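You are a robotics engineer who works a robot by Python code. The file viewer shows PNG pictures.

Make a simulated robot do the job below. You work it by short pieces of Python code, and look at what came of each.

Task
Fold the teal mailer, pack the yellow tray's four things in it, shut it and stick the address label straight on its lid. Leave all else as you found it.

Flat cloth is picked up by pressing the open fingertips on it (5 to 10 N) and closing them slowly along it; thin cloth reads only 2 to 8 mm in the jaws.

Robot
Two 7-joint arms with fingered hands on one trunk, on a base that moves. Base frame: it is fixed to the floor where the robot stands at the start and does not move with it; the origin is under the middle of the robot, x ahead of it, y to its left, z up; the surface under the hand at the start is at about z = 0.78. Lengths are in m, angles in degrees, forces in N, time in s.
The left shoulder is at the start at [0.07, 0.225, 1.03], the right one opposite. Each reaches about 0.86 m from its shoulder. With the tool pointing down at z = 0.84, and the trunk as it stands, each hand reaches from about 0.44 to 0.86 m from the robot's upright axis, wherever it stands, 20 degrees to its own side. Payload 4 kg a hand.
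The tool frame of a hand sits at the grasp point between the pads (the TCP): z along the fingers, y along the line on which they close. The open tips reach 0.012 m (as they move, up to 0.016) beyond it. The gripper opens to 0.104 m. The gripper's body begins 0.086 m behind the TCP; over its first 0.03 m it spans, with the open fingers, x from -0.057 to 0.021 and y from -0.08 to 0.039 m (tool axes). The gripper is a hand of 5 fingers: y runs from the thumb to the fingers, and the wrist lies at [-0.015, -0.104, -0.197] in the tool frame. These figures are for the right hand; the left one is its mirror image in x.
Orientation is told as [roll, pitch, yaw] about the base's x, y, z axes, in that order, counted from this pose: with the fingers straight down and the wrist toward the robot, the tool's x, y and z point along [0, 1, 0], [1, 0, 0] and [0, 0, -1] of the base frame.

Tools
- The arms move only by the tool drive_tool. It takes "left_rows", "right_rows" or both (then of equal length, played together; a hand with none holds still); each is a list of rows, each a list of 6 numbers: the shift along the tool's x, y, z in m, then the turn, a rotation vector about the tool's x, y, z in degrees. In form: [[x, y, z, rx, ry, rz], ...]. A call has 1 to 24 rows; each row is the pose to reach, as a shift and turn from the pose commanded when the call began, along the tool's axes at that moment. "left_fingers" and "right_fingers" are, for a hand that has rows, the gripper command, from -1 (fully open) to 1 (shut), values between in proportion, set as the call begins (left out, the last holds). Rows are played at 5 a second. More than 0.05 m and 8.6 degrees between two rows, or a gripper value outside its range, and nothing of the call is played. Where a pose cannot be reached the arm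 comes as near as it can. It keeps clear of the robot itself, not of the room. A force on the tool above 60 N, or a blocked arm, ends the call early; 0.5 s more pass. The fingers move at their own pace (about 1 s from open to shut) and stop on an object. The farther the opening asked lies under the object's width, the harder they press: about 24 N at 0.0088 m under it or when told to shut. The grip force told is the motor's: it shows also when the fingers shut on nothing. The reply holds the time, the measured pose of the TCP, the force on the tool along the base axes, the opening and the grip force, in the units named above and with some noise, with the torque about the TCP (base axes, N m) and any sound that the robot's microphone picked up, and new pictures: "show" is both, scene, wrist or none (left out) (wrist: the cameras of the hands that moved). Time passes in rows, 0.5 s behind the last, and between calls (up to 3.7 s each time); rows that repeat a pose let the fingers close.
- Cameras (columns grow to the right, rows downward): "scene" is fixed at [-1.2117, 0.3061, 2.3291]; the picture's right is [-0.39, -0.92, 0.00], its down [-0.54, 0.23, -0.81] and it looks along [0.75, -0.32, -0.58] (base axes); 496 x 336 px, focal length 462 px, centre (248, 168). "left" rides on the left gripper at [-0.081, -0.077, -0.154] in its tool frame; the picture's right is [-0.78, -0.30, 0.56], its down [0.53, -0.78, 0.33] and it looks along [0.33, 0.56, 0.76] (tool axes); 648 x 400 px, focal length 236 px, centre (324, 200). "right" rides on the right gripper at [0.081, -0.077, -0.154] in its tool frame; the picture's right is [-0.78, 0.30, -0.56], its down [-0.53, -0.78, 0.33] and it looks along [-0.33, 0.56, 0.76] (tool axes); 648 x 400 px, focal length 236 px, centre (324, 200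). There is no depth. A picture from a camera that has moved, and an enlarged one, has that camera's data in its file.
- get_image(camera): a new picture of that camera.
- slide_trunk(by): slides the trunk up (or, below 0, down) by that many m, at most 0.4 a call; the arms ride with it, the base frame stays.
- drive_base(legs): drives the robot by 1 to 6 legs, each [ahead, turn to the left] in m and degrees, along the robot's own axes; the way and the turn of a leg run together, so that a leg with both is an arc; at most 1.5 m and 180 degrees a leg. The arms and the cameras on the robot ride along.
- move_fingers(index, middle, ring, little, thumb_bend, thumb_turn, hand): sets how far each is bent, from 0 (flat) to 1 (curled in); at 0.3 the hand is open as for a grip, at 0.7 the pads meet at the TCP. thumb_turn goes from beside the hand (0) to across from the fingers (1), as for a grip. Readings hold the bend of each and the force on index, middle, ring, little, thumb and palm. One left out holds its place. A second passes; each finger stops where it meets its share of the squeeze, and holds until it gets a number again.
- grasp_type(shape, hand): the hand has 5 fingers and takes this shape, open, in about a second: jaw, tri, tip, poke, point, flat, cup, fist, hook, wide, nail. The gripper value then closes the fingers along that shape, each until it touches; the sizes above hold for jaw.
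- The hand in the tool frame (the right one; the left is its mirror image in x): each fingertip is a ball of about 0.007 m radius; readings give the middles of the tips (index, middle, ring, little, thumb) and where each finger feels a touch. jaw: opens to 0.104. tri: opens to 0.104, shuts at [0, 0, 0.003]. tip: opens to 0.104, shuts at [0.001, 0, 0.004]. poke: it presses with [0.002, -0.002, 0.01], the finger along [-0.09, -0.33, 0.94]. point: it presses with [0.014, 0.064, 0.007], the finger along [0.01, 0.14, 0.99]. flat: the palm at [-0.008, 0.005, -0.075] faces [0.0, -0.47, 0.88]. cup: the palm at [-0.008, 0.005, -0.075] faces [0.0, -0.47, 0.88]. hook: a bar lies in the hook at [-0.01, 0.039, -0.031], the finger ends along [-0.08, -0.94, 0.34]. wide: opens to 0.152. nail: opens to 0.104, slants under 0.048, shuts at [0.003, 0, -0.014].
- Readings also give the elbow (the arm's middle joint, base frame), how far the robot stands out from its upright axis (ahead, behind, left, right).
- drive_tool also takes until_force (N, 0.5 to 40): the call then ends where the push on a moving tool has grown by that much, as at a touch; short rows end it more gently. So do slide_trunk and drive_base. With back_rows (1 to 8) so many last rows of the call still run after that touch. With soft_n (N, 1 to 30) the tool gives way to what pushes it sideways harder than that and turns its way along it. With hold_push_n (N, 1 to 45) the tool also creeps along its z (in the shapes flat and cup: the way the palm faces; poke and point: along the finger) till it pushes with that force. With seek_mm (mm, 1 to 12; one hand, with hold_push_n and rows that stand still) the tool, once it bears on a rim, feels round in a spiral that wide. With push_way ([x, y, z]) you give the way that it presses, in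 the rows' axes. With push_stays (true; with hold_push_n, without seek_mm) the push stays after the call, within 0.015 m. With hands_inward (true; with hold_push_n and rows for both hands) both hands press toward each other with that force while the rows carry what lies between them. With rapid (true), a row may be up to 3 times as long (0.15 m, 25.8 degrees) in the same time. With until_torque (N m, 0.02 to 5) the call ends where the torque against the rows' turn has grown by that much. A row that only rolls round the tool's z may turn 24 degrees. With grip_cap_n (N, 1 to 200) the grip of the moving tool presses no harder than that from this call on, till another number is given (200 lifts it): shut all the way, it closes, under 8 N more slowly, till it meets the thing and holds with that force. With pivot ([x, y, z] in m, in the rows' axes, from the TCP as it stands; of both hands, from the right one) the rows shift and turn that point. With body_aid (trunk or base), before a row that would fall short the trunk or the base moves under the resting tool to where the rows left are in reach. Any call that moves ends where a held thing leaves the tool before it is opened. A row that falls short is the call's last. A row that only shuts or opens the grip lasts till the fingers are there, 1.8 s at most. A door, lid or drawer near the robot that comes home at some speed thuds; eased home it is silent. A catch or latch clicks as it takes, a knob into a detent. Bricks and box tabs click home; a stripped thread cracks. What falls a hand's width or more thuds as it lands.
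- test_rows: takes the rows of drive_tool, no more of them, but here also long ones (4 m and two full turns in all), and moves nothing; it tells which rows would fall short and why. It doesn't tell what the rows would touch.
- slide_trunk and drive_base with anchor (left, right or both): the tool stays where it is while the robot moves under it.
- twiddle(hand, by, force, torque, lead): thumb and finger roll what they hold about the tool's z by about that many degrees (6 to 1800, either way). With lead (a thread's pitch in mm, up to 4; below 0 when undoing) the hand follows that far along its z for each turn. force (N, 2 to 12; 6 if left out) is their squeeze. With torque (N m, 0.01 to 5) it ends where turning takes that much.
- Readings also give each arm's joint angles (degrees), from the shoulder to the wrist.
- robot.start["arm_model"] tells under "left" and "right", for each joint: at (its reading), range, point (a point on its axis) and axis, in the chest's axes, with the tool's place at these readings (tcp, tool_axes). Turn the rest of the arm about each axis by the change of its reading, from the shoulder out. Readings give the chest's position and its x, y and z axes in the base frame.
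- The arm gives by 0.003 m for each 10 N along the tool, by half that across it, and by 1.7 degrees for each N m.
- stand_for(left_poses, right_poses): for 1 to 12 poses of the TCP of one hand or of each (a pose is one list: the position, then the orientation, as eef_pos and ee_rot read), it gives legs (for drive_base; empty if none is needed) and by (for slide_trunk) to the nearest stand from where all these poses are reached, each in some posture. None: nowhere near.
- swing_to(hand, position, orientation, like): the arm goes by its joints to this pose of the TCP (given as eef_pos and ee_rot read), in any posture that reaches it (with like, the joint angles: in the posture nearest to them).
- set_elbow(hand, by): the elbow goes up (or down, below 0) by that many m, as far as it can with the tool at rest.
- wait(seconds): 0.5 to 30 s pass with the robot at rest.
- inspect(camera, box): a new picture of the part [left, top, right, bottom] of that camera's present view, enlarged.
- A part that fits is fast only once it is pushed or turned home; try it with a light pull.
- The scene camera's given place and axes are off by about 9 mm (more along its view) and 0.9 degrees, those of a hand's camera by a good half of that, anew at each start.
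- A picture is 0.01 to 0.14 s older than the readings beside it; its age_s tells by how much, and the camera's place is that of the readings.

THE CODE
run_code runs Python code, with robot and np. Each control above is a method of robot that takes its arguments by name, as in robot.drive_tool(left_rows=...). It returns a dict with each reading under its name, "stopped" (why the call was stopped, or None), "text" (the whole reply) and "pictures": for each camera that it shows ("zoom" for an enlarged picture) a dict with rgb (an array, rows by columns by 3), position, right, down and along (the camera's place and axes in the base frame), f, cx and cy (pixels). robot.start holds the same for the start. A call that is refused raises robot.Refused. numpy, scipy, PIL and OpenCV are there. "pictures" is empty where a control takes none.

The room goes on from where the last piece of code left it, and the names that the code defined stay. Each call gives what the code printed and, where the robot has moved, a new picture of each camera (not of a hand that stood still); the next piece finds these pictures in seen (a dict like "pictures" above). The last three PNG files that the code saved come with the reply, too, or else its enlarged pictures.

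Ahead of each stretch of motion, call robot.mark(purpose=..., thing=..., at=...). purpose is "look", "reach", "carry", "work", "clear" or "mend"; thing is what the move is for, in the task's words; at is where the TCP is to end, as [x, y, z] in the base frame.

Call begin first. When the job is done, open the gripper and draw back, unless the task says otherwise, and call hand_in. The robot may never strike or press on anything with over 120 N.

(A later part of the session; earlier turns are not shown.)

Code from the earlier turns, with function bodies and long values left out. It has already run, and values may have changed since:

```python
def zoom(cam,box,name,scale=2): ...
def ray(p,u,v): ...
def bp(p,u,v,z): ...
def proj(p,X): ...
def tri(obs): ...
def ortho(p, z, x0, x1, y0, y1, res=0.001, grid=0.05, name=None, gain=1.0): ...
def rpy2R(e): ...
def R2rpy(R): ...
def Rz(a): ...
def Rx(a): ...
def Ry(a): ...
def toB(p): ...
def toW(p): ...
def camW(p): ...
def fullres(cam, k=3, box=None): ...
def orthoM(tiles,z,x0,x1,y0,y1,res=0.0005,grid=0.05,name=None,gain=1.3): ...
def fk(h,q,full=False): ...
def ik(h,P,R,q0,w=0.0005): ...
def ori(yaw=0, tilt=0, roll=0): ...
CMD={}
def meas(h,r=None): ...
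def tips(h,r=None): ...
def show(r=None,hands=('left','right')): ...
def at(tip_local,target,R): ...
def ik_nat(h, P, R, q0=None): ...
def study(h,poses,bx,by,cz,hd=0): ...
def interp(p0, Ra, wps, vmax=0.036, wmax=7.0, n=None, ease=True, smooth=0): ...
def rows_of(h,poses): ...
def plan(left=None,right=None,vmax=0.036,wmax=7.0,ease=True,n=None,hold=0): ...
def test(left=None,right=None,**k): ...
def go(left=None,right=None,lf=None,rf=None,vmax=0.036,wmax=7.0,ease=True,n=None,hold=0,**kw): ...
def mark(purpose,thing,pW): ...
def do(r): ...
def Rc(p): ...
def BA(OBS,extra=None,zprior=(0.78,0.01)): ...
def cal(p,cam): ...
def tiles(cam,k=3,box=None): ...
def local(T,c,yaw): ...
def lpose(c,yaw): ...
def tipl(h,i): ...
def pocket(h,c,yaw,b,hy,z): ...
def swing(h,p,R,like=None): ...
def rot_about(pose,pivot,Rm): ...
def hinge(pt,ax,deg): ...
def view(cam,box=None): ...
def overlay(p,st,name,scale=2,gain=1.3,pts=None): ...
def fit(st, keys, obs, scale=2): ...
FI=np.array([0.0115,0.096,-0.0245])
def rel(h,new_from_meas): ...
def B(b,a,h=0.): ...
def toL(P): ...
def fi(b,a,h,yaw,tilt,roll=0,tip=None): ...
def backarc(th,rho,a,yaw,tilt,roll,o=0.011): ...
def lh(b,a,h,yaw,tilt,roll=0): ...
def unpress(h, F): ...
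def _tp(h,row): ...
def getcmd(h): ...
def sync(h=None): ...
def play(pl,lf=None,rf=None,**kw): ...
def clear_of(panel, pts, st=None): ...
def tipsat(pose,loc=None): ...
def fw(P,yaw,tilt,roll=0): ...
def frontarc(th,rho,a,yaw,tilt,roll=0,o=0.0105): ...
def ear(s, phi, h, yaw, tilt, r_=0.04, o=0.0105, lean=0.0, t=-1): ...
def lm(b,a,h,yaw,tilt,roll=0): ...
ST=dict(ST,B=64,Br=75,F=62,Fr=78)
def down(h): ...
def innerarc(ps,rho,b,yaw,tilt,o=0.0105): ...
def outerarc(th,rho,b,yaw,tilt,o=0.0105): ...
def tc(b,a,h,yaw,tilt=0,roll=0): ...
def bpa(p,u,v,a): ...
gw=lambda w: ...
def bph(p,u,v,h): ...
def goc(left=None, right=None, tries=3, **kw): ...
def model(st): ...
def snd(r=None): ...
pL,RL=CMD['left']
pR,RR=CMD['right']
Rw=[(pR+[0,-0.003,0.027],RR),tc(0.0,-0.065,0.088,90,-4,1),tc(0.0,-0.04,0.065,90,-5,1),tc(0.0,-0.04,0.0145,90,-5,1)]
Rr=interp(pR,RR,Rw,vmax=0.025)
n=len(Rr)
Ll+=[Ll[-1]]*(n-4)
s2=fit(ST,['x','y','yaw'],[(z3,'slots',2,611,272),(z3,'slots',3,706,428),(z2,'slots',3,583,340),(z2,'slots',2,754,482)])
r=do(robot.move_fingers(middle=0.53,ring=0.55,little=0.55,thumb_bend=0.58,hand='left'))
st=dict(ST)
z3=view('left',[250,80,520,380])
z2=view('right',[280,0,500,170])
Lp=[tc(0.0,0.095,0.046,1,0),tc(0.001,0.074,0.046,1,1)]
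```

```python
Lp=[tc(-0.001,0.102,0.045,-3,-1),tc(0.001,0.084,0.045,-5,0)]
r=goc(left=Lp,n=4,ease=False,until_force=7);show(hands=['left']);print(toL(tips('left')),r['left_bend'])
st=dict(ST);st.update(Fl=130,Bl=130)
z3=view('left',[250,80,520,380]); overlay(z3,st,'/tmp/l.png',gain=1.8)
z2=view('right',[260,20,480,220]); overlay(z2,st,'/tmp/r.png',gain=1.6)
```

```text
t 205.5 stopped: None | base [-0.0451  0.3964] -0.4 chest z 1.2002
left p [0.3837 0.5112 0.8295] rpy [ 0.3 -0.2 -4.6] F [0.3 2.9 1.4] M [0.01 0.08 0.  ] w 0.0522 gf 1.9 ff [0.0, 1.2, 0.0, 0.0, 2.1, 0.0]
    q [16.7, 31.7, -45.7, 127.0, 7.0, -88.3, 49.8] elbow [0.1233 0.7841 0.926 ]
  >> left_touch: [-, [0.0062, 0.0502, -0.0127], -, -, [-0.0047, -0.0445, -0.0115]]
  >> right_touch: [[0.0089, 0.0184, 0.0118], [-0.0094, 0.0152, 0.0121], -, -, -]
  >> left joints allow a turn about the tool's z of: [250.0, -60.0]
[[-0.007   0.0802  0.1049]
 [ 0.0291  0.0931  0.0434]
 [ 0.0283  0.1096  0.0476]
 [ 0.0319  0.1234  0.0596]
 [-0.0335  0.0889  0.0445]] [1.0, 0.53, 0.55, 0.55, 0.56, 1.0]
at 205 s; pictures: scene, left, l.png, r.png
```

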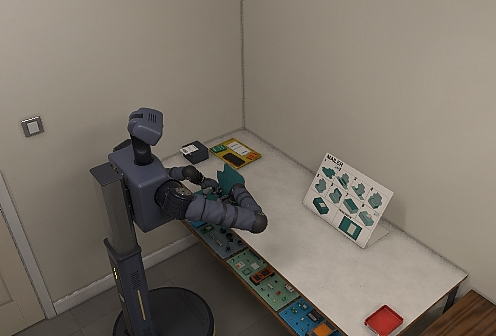

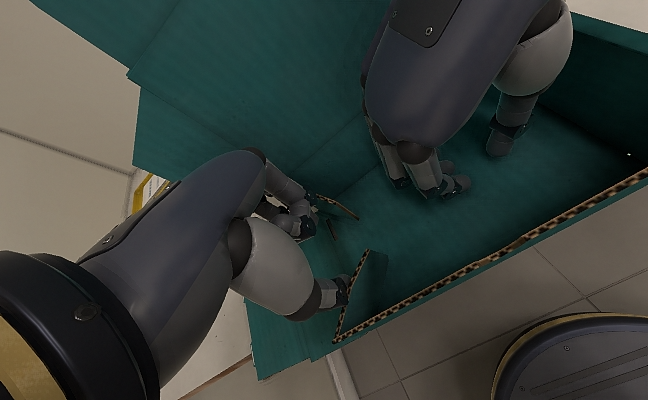

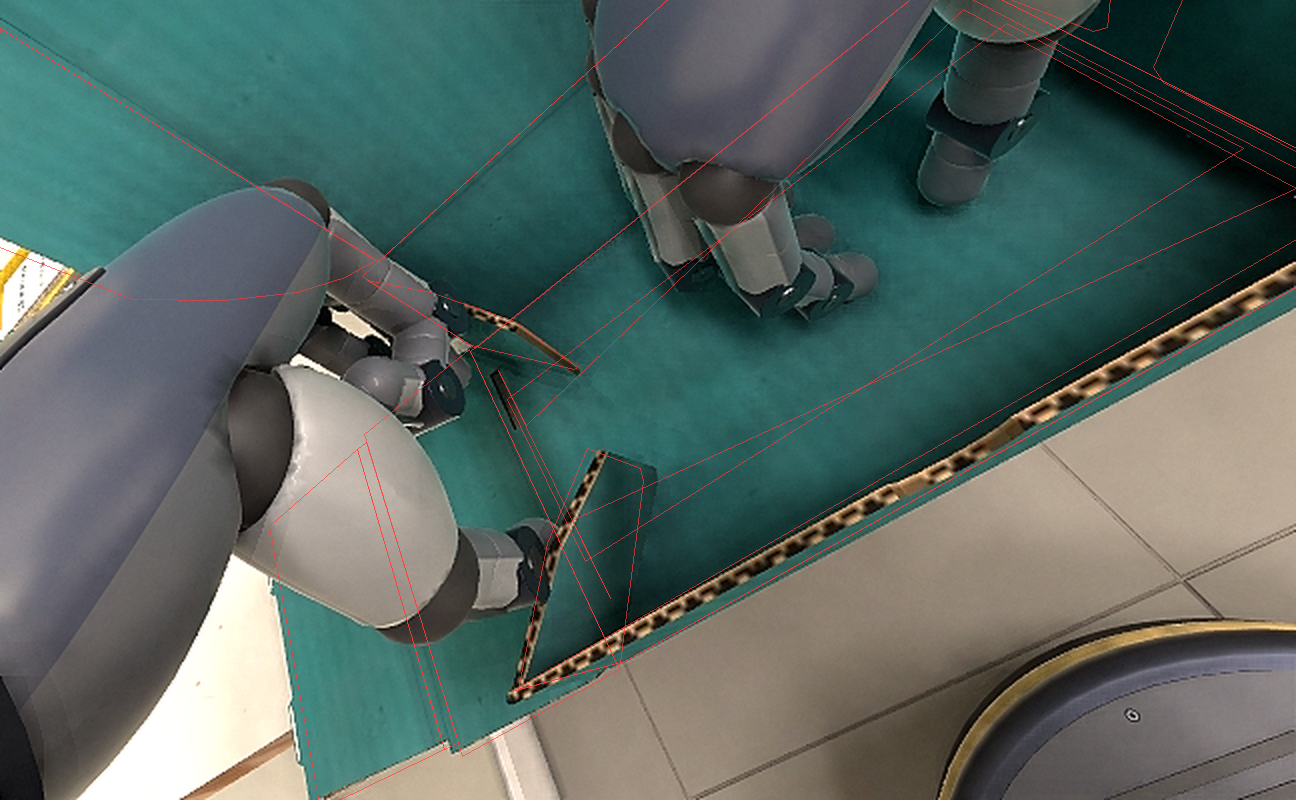

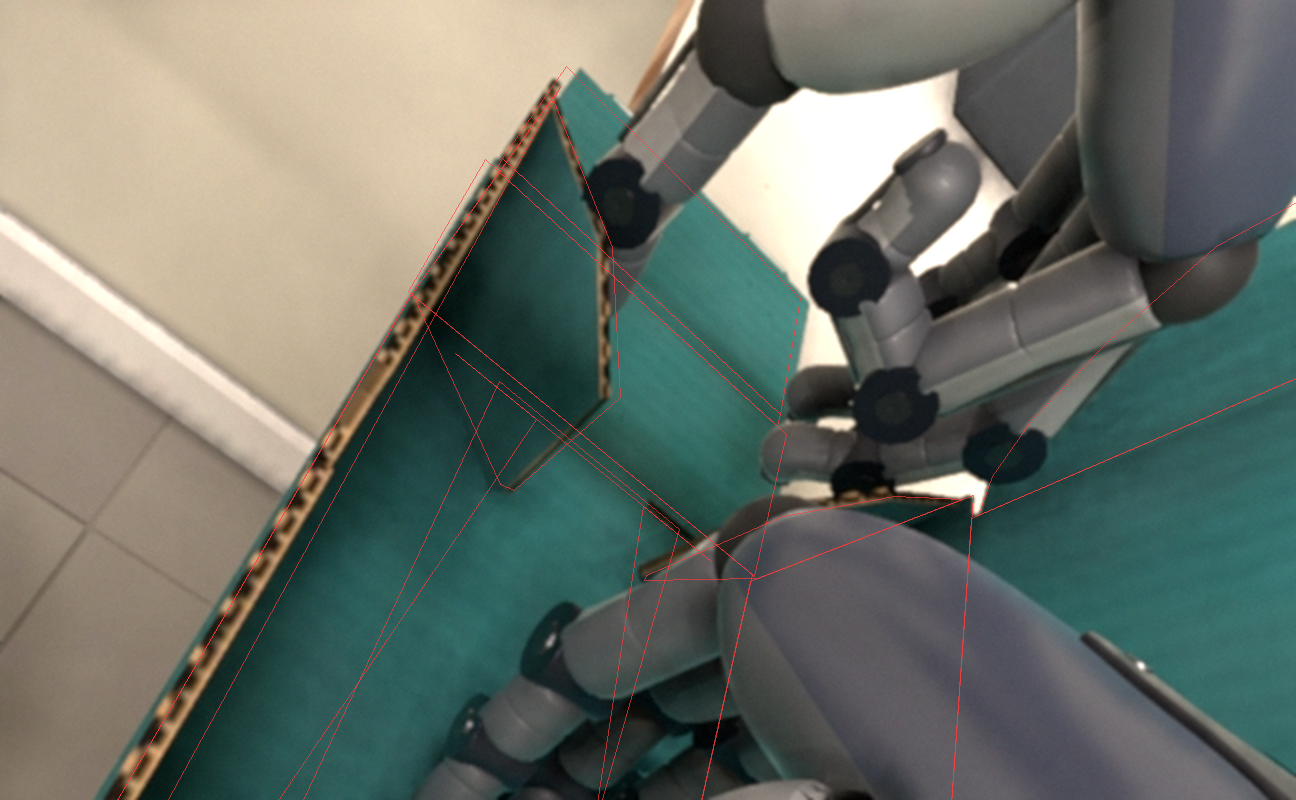

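```python
FIL=FI*[-1,1,1]
def fl(b,a,h,yaw,tilt,roll=0): return fi(b,a,h,yaw,tilt,roll,tip=FIL)
def outerL(th,rho,b,yaw,tilt,o=0.0105):
    t=np.radians(th)
    return fl(b,(0.103+rho*np.cos(t)+o*np.sin(t)),-0.0012+rho*np.sin(t)-o*np.cos(t),yaw,tilt)
Lw=[tc(0.001,0.081,0.045,-5,0),tc(0.0,0.11,0.046,-5,0),tc(-0.004,0.14,0.048,-6,1),tc(-0.05,0.17,0.055,-10,8)]
mark('clear','teal mailer: left ears',Lw[-1][0])
r=goc(left=Lw,vmax=0.025)
r=do(robot.move_fingers(index=0.0,middle=1.0,ring=1.0,little=1.0,thumb_bend=0.9,thumb_turn=0.45,hand='left'));sync('left');show(hands=['left']);print(r['left_fingertips'],r['left_bend'])
Lu=[fl(-0.04,0.16,0.06,-20,24),fl(-0.083,0.158,0.02,-28,36),fl(-0.08,0.157,-0.018,-30,40)]
test(left=Lu+[outerL(0,0.053,-0.052,-30,40,o=0.015)])
st=dict(ST);st.update(Fl=76,Bl=76)
z3=view('left',[250,30,560,330]); overlay(z3,st,'/tmp/l.png',gain=1.8)
z2=view('right',[260,0,480,200]); overlay(z2,st,'/tmp/r.png',gain=1.6)
```

```text
(flicker)
t 210.2 stopped: None | base [-0.0451  0.3964] -0.4 chest z 1.1993
left p [0.3336 0.5973 0.8376] rpy [-0.1 -7.9 -9.5] F [ 0.3  0.4 -0.1] M [ 0.01  0.02 -0.01] w 0.0215 gf 0.1 ff [0.0, 0.0, 0.1, 0.0, 0.0, 0.0]
    q [-3.5, 56.3, -35.0, 139.8, 5.2, -65.8, 54.6] elbow [0.0334 0.8861 1.0061]
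  >> left_mean force: [-0.11, 0.01, -0.06]
  >> right_mean force: [-2.17, 0.72, 21.15]
  >> right_touch: [[0.0087, 0.0179, 0.0121], [-0.0078, 0.0151, 0.0121], -, -, -]
[[-0.0067, 0.0016, -0.0408], [0.0102, -0.012, -0.017], [0.025, -0.014, -0.0224], [0.0341, -0.0115, -0.0246], [-0.0256, 0.0211, -0.0158]] [0.88, 0.81, 0.81, 0.8, 0.85, 0.82]
8 rows: every row is in reach
left fingertips at the last pose, as now bent (base frame): [[0.673, -0.097, 0.717], [0.688, -0.105, 0.692], [0.704, -0.105, 0.694], [0.714, -0.109, 0.698], [0.648, -0.122, 0.712]]
at 210 s; pictures: scene, left, l.png, r.png
```

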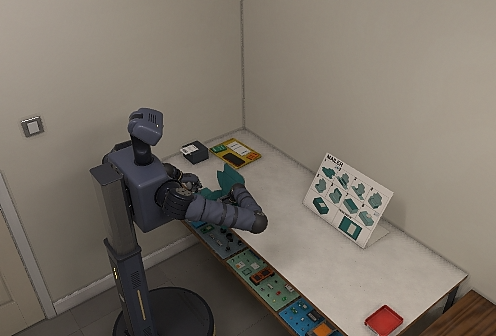

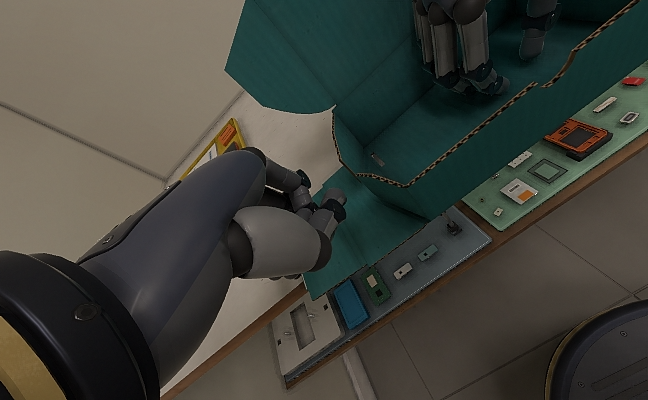

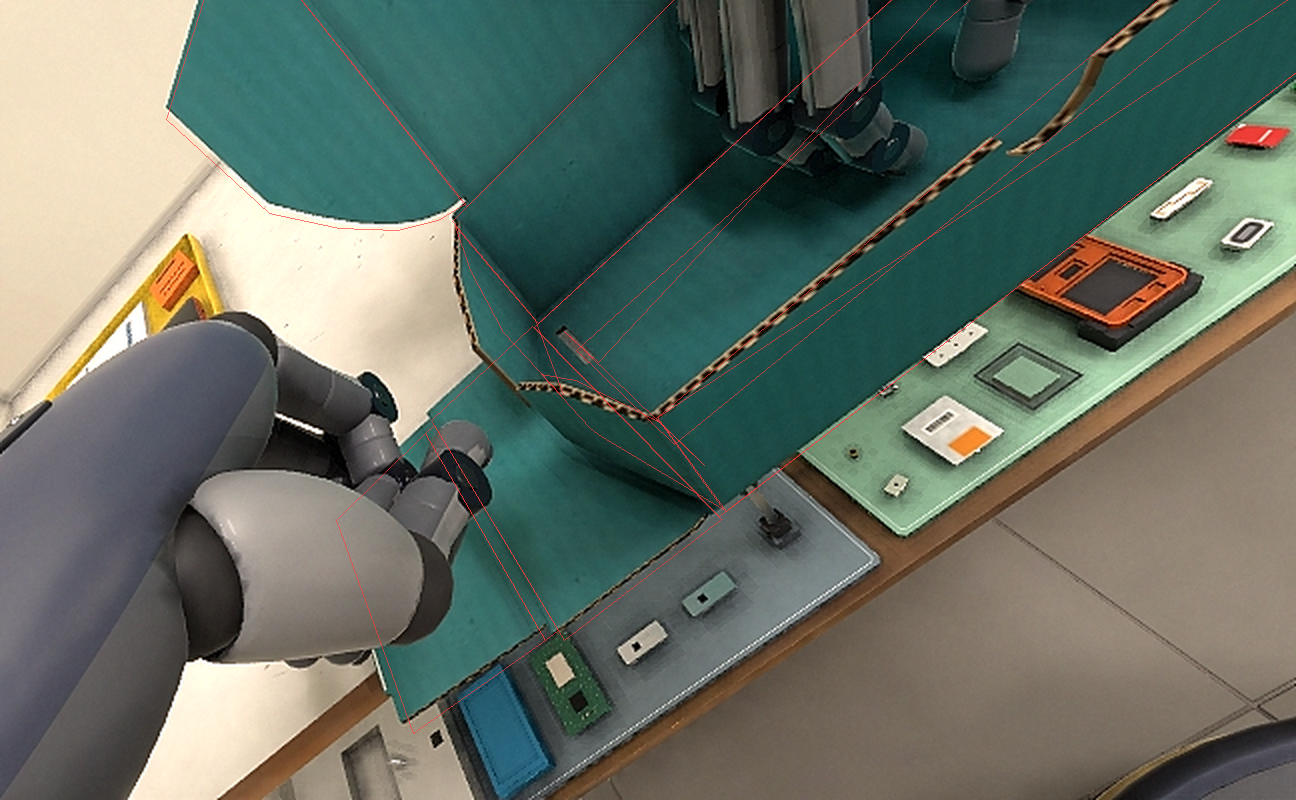

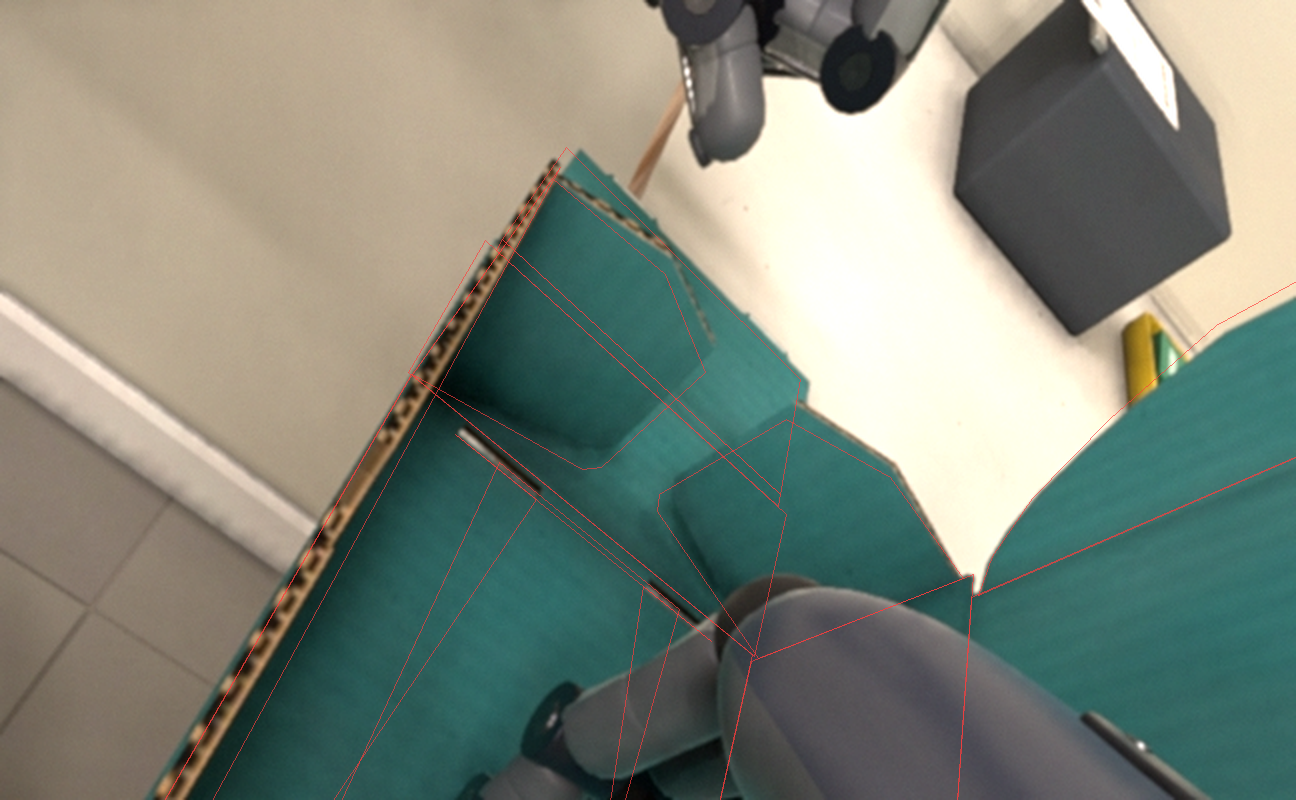

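```python
ST.update(Fl=68,Bl=68)
mark('reach','teal mailer: left outer side wall',Lu[-1][0])
r=goc(left=Lu,vmax=0.018,wmax=3.5);show(hands=['left']);print(r['left_fingertips'],r['left_bend']);print(toL(tips('left')))
z3=view('left',[200,0,500,200]); overlay(z3,ST,'/tmp/l.png',gain=1.8)
zs=view('scene',[150,150,270,250]); overlay(zs,ST,'/tmp/s.png')
```

```text
t 213.3 stopped: None | base [-0.0451  0.3964] -0.4 chest z 1.1998
left p [0.2591 0.6233 0.6837] rpy [  0.3 -40.2 -29.4] F [-0.1  0.4 -0.2] M [0.   0.01 0.01] w 0.0395 gf 0.0 ff [0.0, 0.1, 0.0, 0.1, 0.1, 0.0]
    q [-40.2, 11.6, 9.6, 97.4, -54.3, 39.4, 56.9] elbow [-0.1661  0.6932  0.94  ]
  >> right_touch: [[0.0082, 0.0181, 0.0118], [-0.0077, 0.0146, 0.0121], -, -, -]
  >> left joints allow a turn about the tool's z of: [190.0, -80.0]
[[-0.0099, 0.0697, -0.013], [0.009, -0.0071, -0.0582], [0.0248, -0.0087, -0.0635], [0.0336, -0.0149, -0.0599], [-0.039, 0.028, -0.0269]] [0.25, 1.0, 1.0, 0.96, 0.96, 0.61]
[[-0.0907  0.1663 -0.0439]
 [-0.1577  0.2262 -0.0589]
 [-0.154   0.2422 -0.0558]
 [-0.1517  0.2511 -0.0625]
 [-0.1406  0.1612 -0.0603]]
at 213 s; pictures: scene, left, l.png, s.png
```

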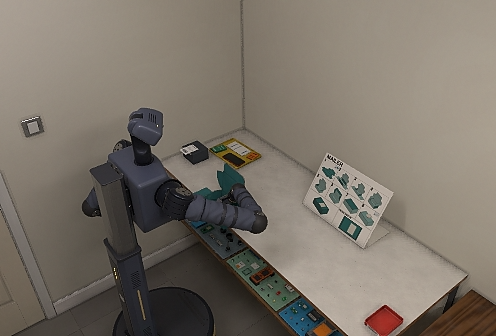

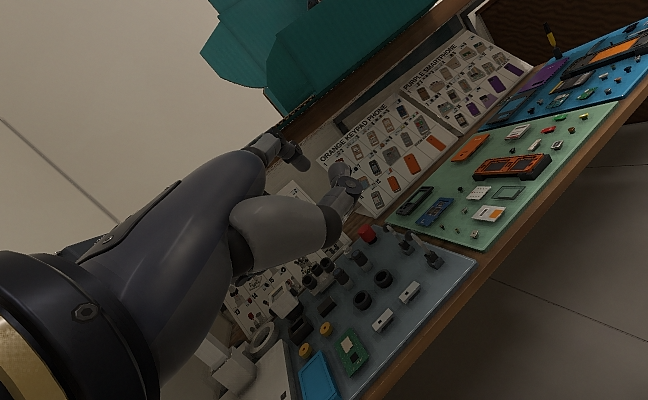

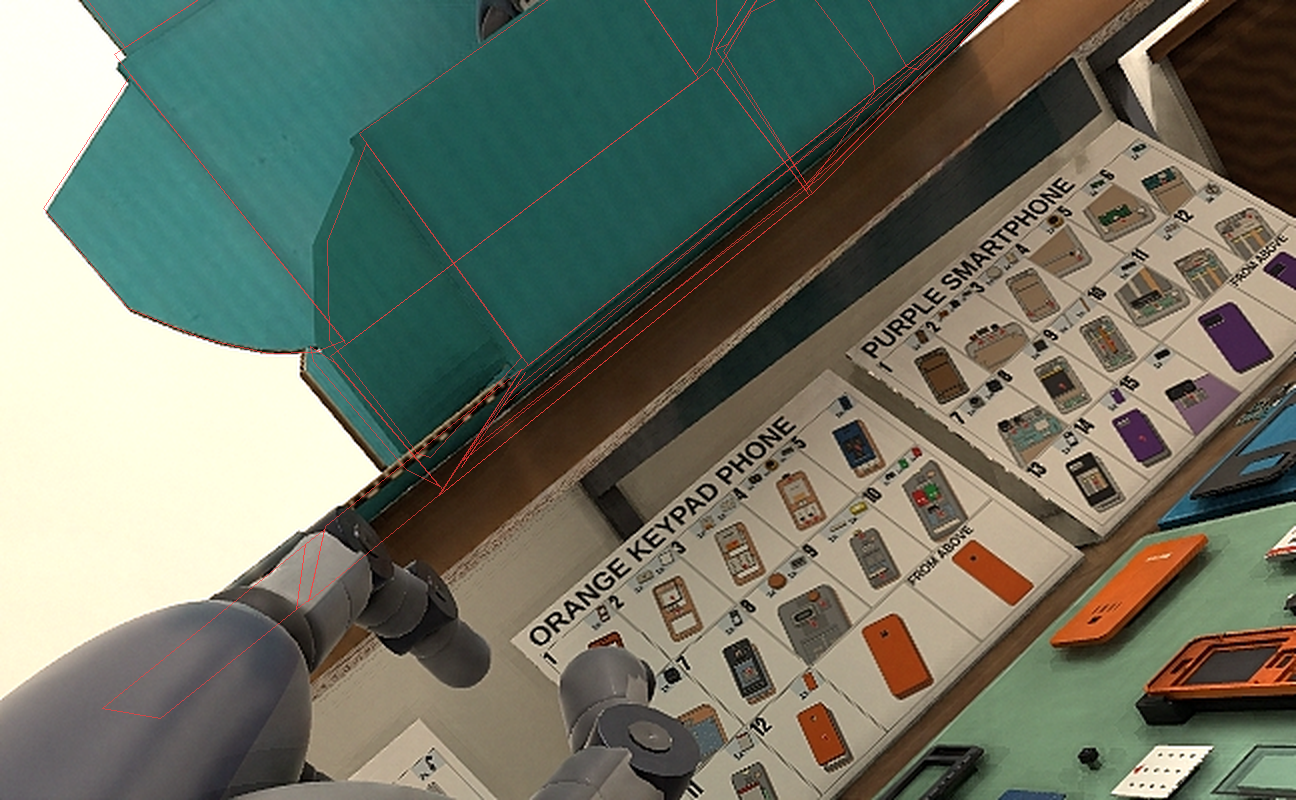

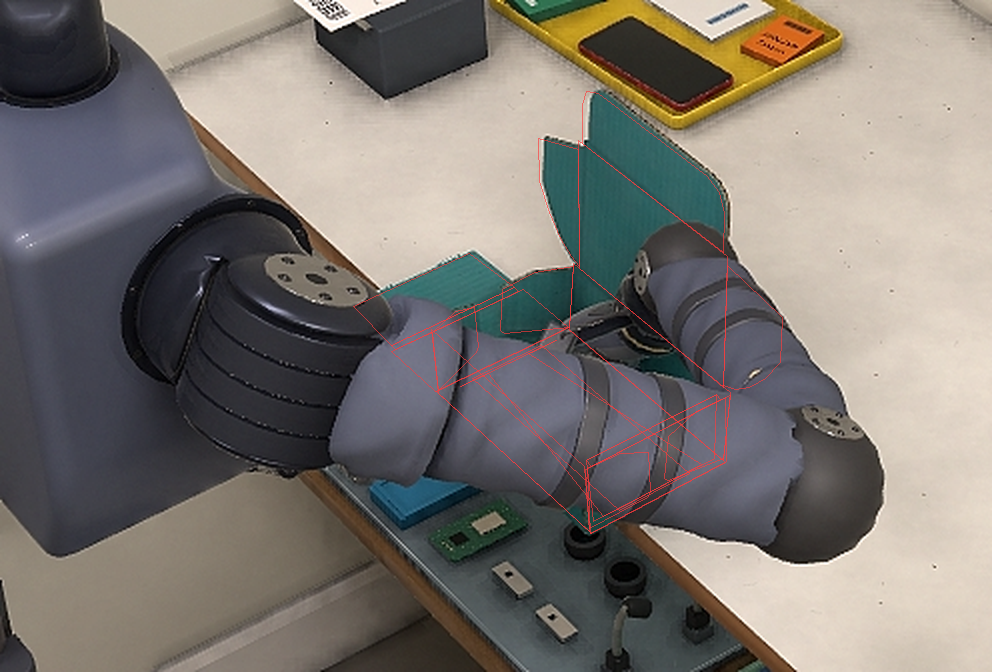

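```python
r=goc(left=[outerL(0,0.053,-0.051,-30,40,o=0.015)],n=5,hold=1);print(r['left_bend'],toL(tips('left')[0]))
ths=[0,12,24,36,50]
Lw=[outerL(t,0.053,-0.051,-30-3*max(0,(t-24)/26),40-6*max(0,(t-24)/26)) for t in ths]
mark('work','teal mailer: fold the left outer side wall up',Lw[-1][0])
r=goc(left=Lw,vmax=0.008,until_force=7.5,ease=False);show();print(toL(tips('left')[0]),snd())
st=dict(ST);st.update(Ol=50,Fl=80,Bl=80)
z3=view('left',[200,0,500,200]); overlay(z3,st,'/tmp/l.png',gain=1.8)
z2=view('right',[260,0,480,200]); overlay(z2,st,'/tmp/r.png',gain=1.6)
```

```text
[0.04, 1.0, 1.0, 1.0, 0.95, 0.65] [-0.0517  0.1553 -0.0209]
t 217.1 stopped: stopped in row 6 (left hand): the force on the tool changed by as much as was asked; the commanded pose now lies on the row's line, as far along as the tool got | base [-0.0451  0.3964] -0.4 chest z 1.1998
left p [0.2893 0.6228 0.7138] rpy [  0.1 -38.5 -29.8] F [ 0.9  2.2 -4. ] M [-0.05  0.21  0.12] w 0.0584 gf 2.1 ff [3.8, 0.0, 0.1, 0.0, 0.0, 0.0]
    q [-39.3, 18.6, 5.4, 104.1, -57.3, 29.9, 66.6] elbow [-0.1526  0.7282  0.9496]
right p [0.3851 0.3916 0.796 ] rpy [ 0.9  3.7 89.2] F [-0.8 -2.9 22.1] M [0.35 0.19 0.02] w 0.0203 gf 0.2 ff [22.2, 0.4, 0.0, 0.0, 0.1, 0.0]
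    q [62.4, 30.3, -90.7, 98.7, 78.3, -48.9, -24.6] elbow [0.2848 0.0206 1.0638]
  >> left_touch: [[-0.0144, 0.0972, -0.0314], -, -, -, -]
  >> right_touch: [[0.0087, 0.0179, 0.0117], [-0.0068, 0.0148, 0.0123], -, -, -]
  >> left joints allow a turn about the tool's z of: [210.0, -100.0]
  >> stopped in row 6 (left hand): the force on the tool changed by as much as was asked; the commanded pose now lies on the row's line, as far along as the tool got
[-0.0497  0.1565  0.0078] []
at 217 s; pictures: scene, left, l.png, r.png
```

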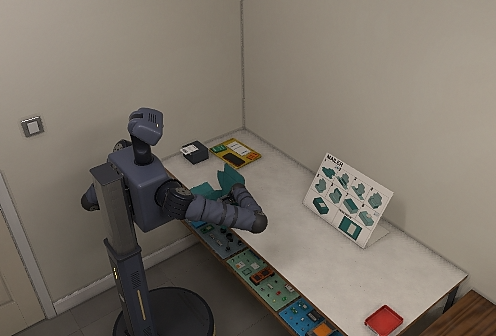

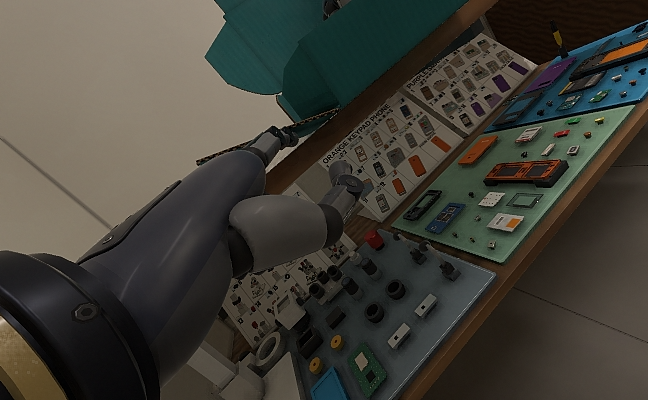

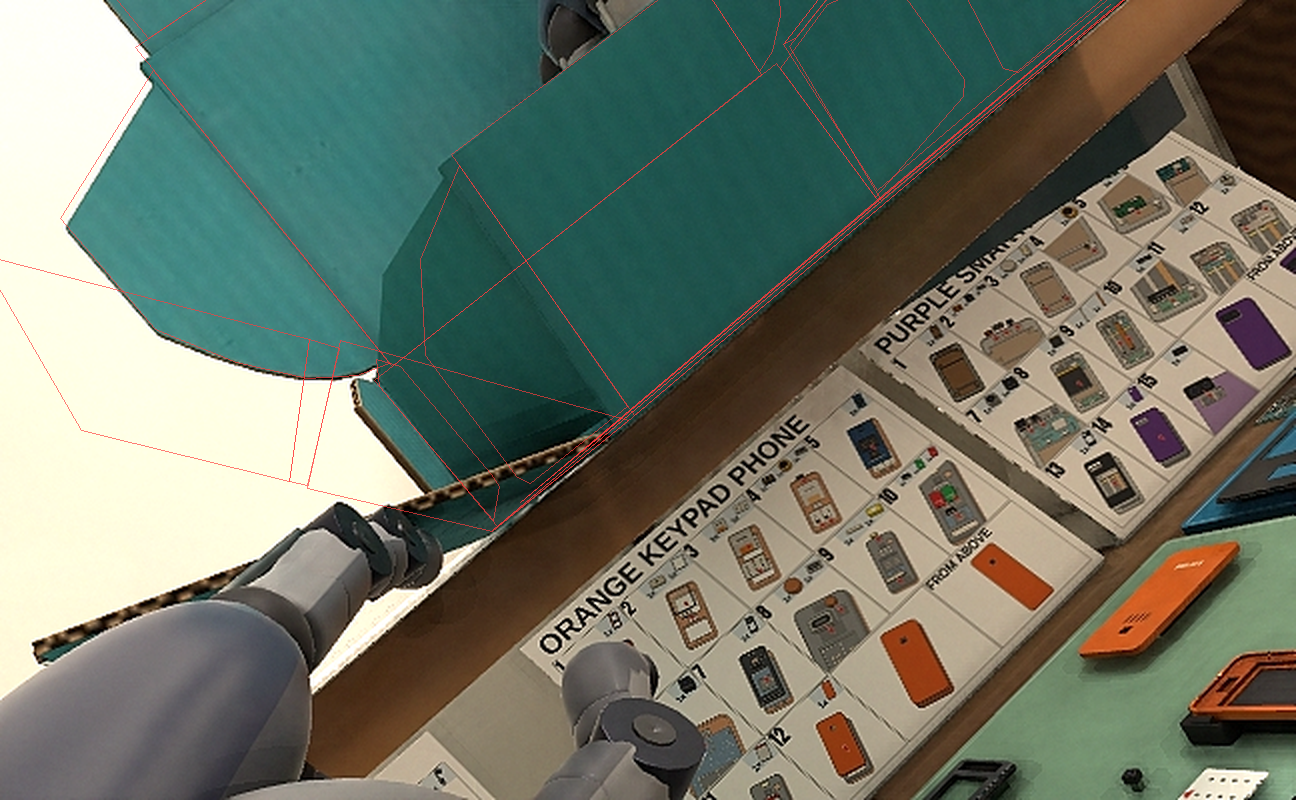

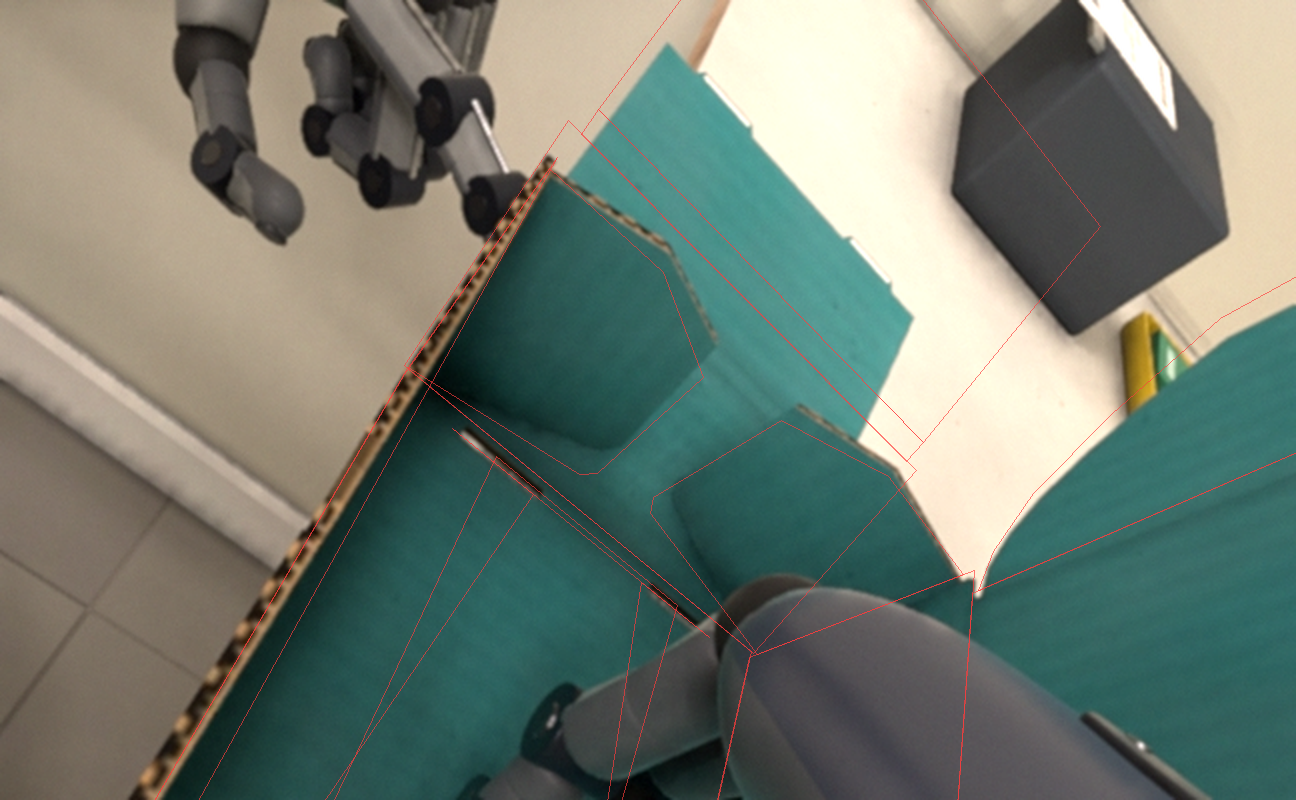

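```python
s2=fit(ST,['Ol','Fl','Bl','F','B','x','y'],[(z2,'Il',1,668,45),(z2,'Il',2,913,318),(z2,'Fl',3,716,340),(z2,'Fl',2,665,245),(z2,'F',2,551,160),(z2,'Bl',3,800,407),(z2,'Bl',2,895,468),(z2,'slots',3,502,462),(z3,'F',2,447,163),(z3,'Ol',0,607,437),(z3,'Fl',2,385,275),(z3,'Il',1,35,648)])
z4=view('left',[280,70,360,135]); overlay(z4,s2,'/tmp/l.png',gain=2.8)
z5=view('right',[350,70,450,160]); overlay(z5,s2,'/tmp/r.png',gain=2)
print(toL(model(s2)[0]['Fl']),clear_of('Ol',model(s2)[0]['Fl'],s2),clear_of('Ol',model(s2)[0]['Bl'],s2))
```

```text
{'x': 0.39, 'y': 0.4291, 'tilt': 0, 'B': 85.6, 'L': 4.3, 'yaw': 0.4, 'roll': 0, 'Or': 90, 'Br': 90, 'Wr': -10.1, 'F': 85.0, 'Fr': 90, 'Sr': 78, 'Ir': 102, 'Fl': 69.6, 'Bl': 67.3, 'Ol': 18.2} res [-6.7 -6.4 -2.7 -6.9  4.2 -5.3  8.9 -1.   9.7 -5.6 -1.9  0.8  3.  -2.1 11.3  1.2 -2.8 -0.3  6.6 -3.8  6.8 -5.   5.7 -1.4]
[[-0.0574  0.1027  0.0014]
 [-0.0625  0.1027  0.0597]
 [-0.0329  0.1136  0.0598]
 [-0.0088  0.1222  0.0483]
 [-0.0054  0.1222  0.0095]
 [-0.0084  0.121   0.0057]] [0.0031 0.0585 0.0552 0.0416 0.0047 0.0015] [0.0031 0.0586 0.0545 0.0404 0.0035 0.0004]
at 217 s; pictures: l.png, r.png
```

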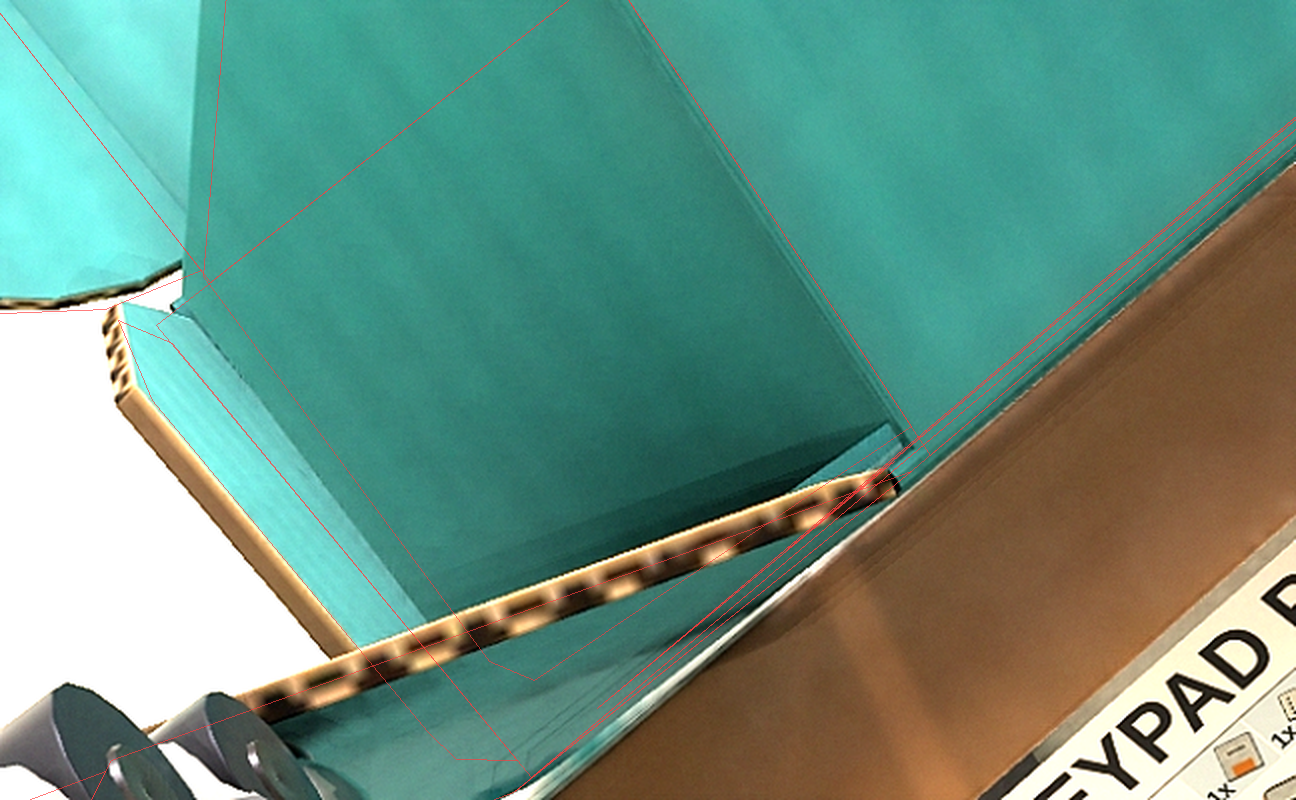

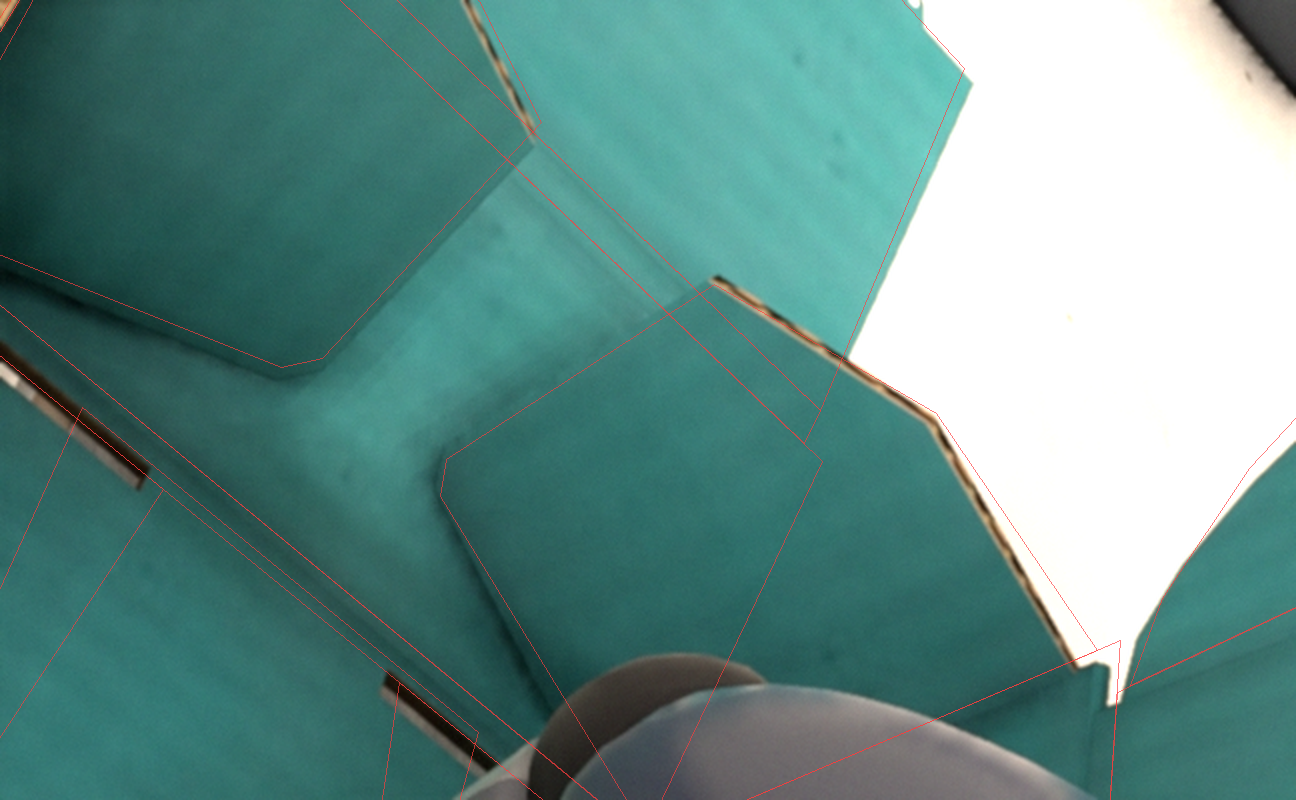

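```python
sync('left')
Lw=[outerL(t,0.053,-0.05,-30-3*max(0,(t-24)/26),39-5*max(0,(t-24)/26)) for t in [26,34,42,50]]
r=goc(left=Lw,vmax=0.007,until_force=4,ease=False);show();print(toL(tips('left')[0]),snd())
st=dict(ST);st.update(Ol=50,Fl=85,Bl=85,F=84)
z3=view('left',[200,0,500,200]); overlay(z3,st,'/tmp/l.png',gain=1.8)
z2=view('right',[260,0,480,200]); overlay(z2,st,'/tmp/r.png',gain=1.6)
```

```text
t 218.3 stopped: stopped in row 3 (left hand): the force on the tool changed by as much as was asked; the commanded pose now lies on the row's line, as far along as the tool got | base [-0.0451  0.3964] -0.4 chest z 1.2008
left p [0.2871 0.6223 0.7163] rpy [ -0.  -36.6 -30.1] F [-0.5  4.8 -7.1] M [-0.02  0.26  0.13] w 0.0577 gf 4.2 ff [8.3, 0.0, 0.0, 0.1, 0.1, 0.0]
    q [-40.2, 21.7, 3.7, 106.5, -58.8, 26.2, 70.1] elbow [-0.1558  0.7443  0.9518]
right p [0.3867 0.3928 0.7954] rpy [ 0.8  4.  89.1] F [ 0.8 -2.4 21.8] M [0.36 0.18 0.01] w 0.0221 gf 0.1 ff [21.6, 0.5, 0.1, 0.1, 0.1, 0.0]
    q [62.4, 30.4, -90.7, 98.8, 78.1, -48.8, -24.5] elbow [0.2847 0.0204 1.0643]
  >> left_touch: [[-0.0143, 0.0965, -0.028], -, -, -, -]
  >> right_touch: [[0.0082, 0.0191, 0.0107], [-0.0071, 0.0145, 0.0109], -, -, -]
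  >> left joints allow a turn about the tool's z of: [210.0, -110.0]
  >> stopped in row 3 (left hand): the force on the tool changed by as much as was asked; the commanded pose now lies on the row's line, as far along as the tool got
[-0.0484  0.1543  0.0066] []
at 218 s; pictures: scene, left, l.png, r.png
```

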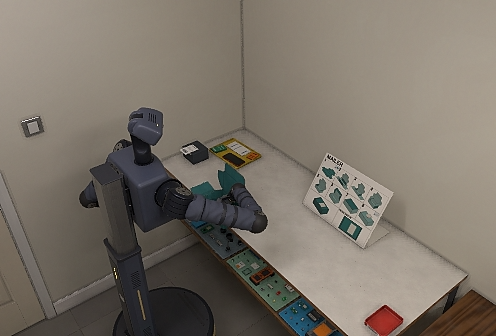

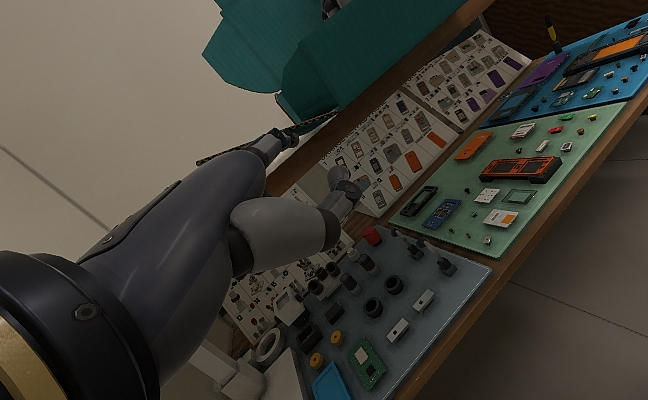

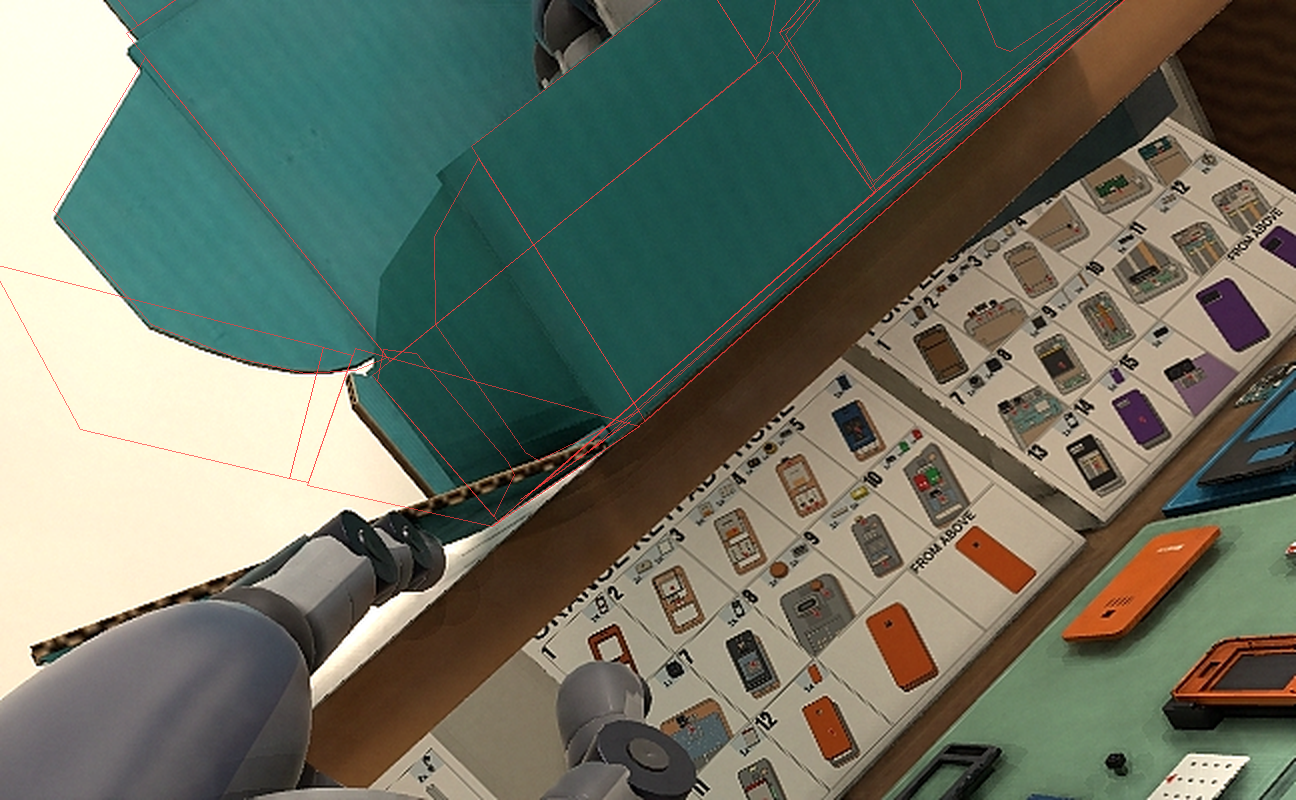

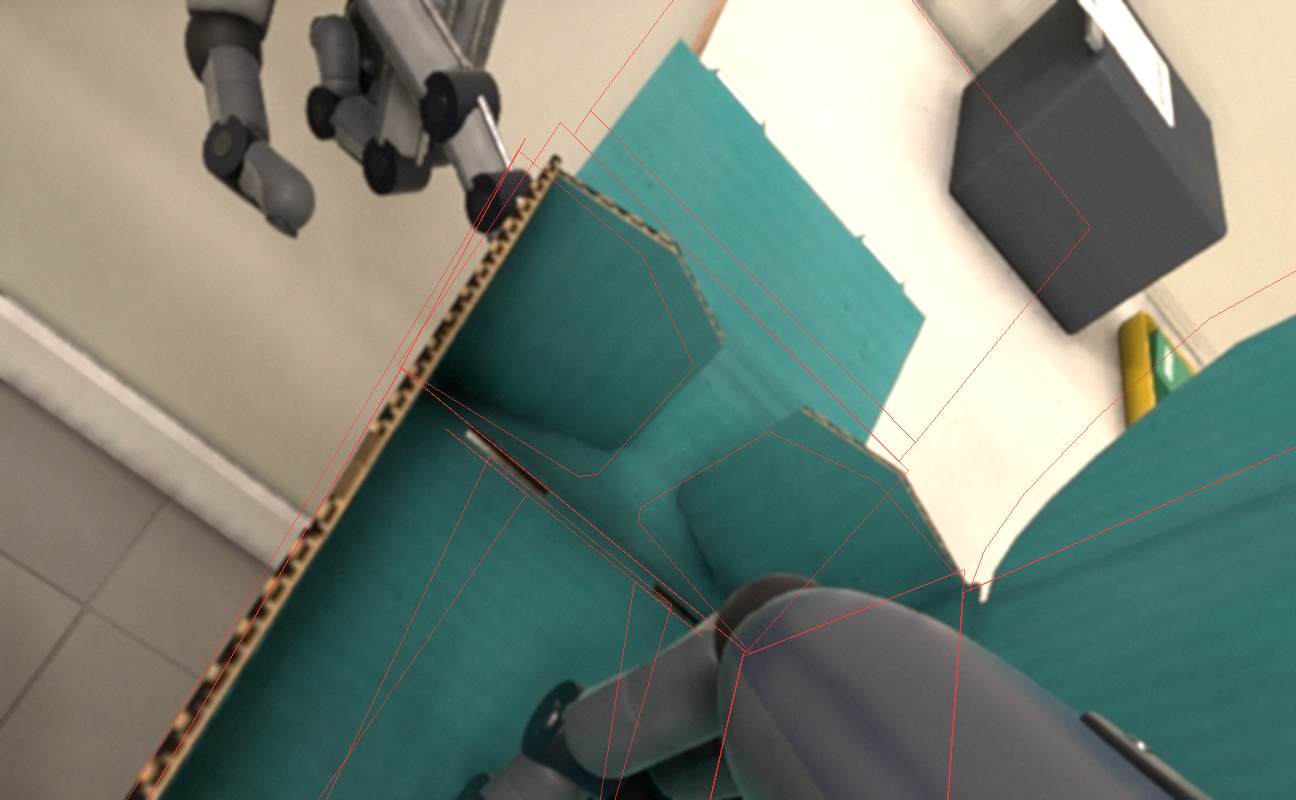

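```python
sync('left')
mark('mend','teal mailer: left ears jam the side wall',outerL(0,0.053,-0.051,-30,40,o=0.014)[0])
r=goc(left=[outerL(0,0.053,-0.051,-30,40,o=0.014)],n=3,ease=False);show();print(toL(tips('left')[0]),snd())
z3=view('left',[200,0,500,200]); overlay(z3,ST,'/tmp/l.png',gain=1.8)
z2=view('right',[260,0,480,200]); overlay(z2,ST,'/tmp/r.png',gain=1.6)
```

```text
t 220.2 stopped: None | base [-0.0451  0.3964] -0.4 chest z 1.2009
left p [0.2878 0.6215 0.687 ] rpy [  0.1 -40.1 -29.7] F [0.4 1.4 0.4] M [-0.03 -0.01 -0.02] w 0.0605 gf 0.1 ff [0.1, 0.1, 0.0, 0.0, 0.0, 0.1]
    q [-36.6, 14.7, 6.6, 97.1, -54.5, 35.3, 59.8] elbow [-0.1488  0.7045  0.9309]
right p [0.3866 0.3929 0.7963] rpy [ 0.8  4.  89.1] F [ 0.5 -0.8 21.8] M [0.31 0.22 0.01] w 0.0213 gf 0.0 ff [20.4, 0.7, 0.0, 0.1, 0.0, 0.0]
    q [62.4, 30.3, -90.7, 98.7, 78.0, -48.9, -24.4] elbow [0.2874 0.0195 1.061 ]
  >> right_touch: [[0.0091, 0.0181, 0.0125], [-0.0073, 0.0137, 0.012], -, -, -]
  >> left joints allow a turn about the tool's z of: [200.0, -80.0]
[-0.0515  0.1578 -0.0139] []
at 220 s; pictures: scene, left, l.png, r.png
```

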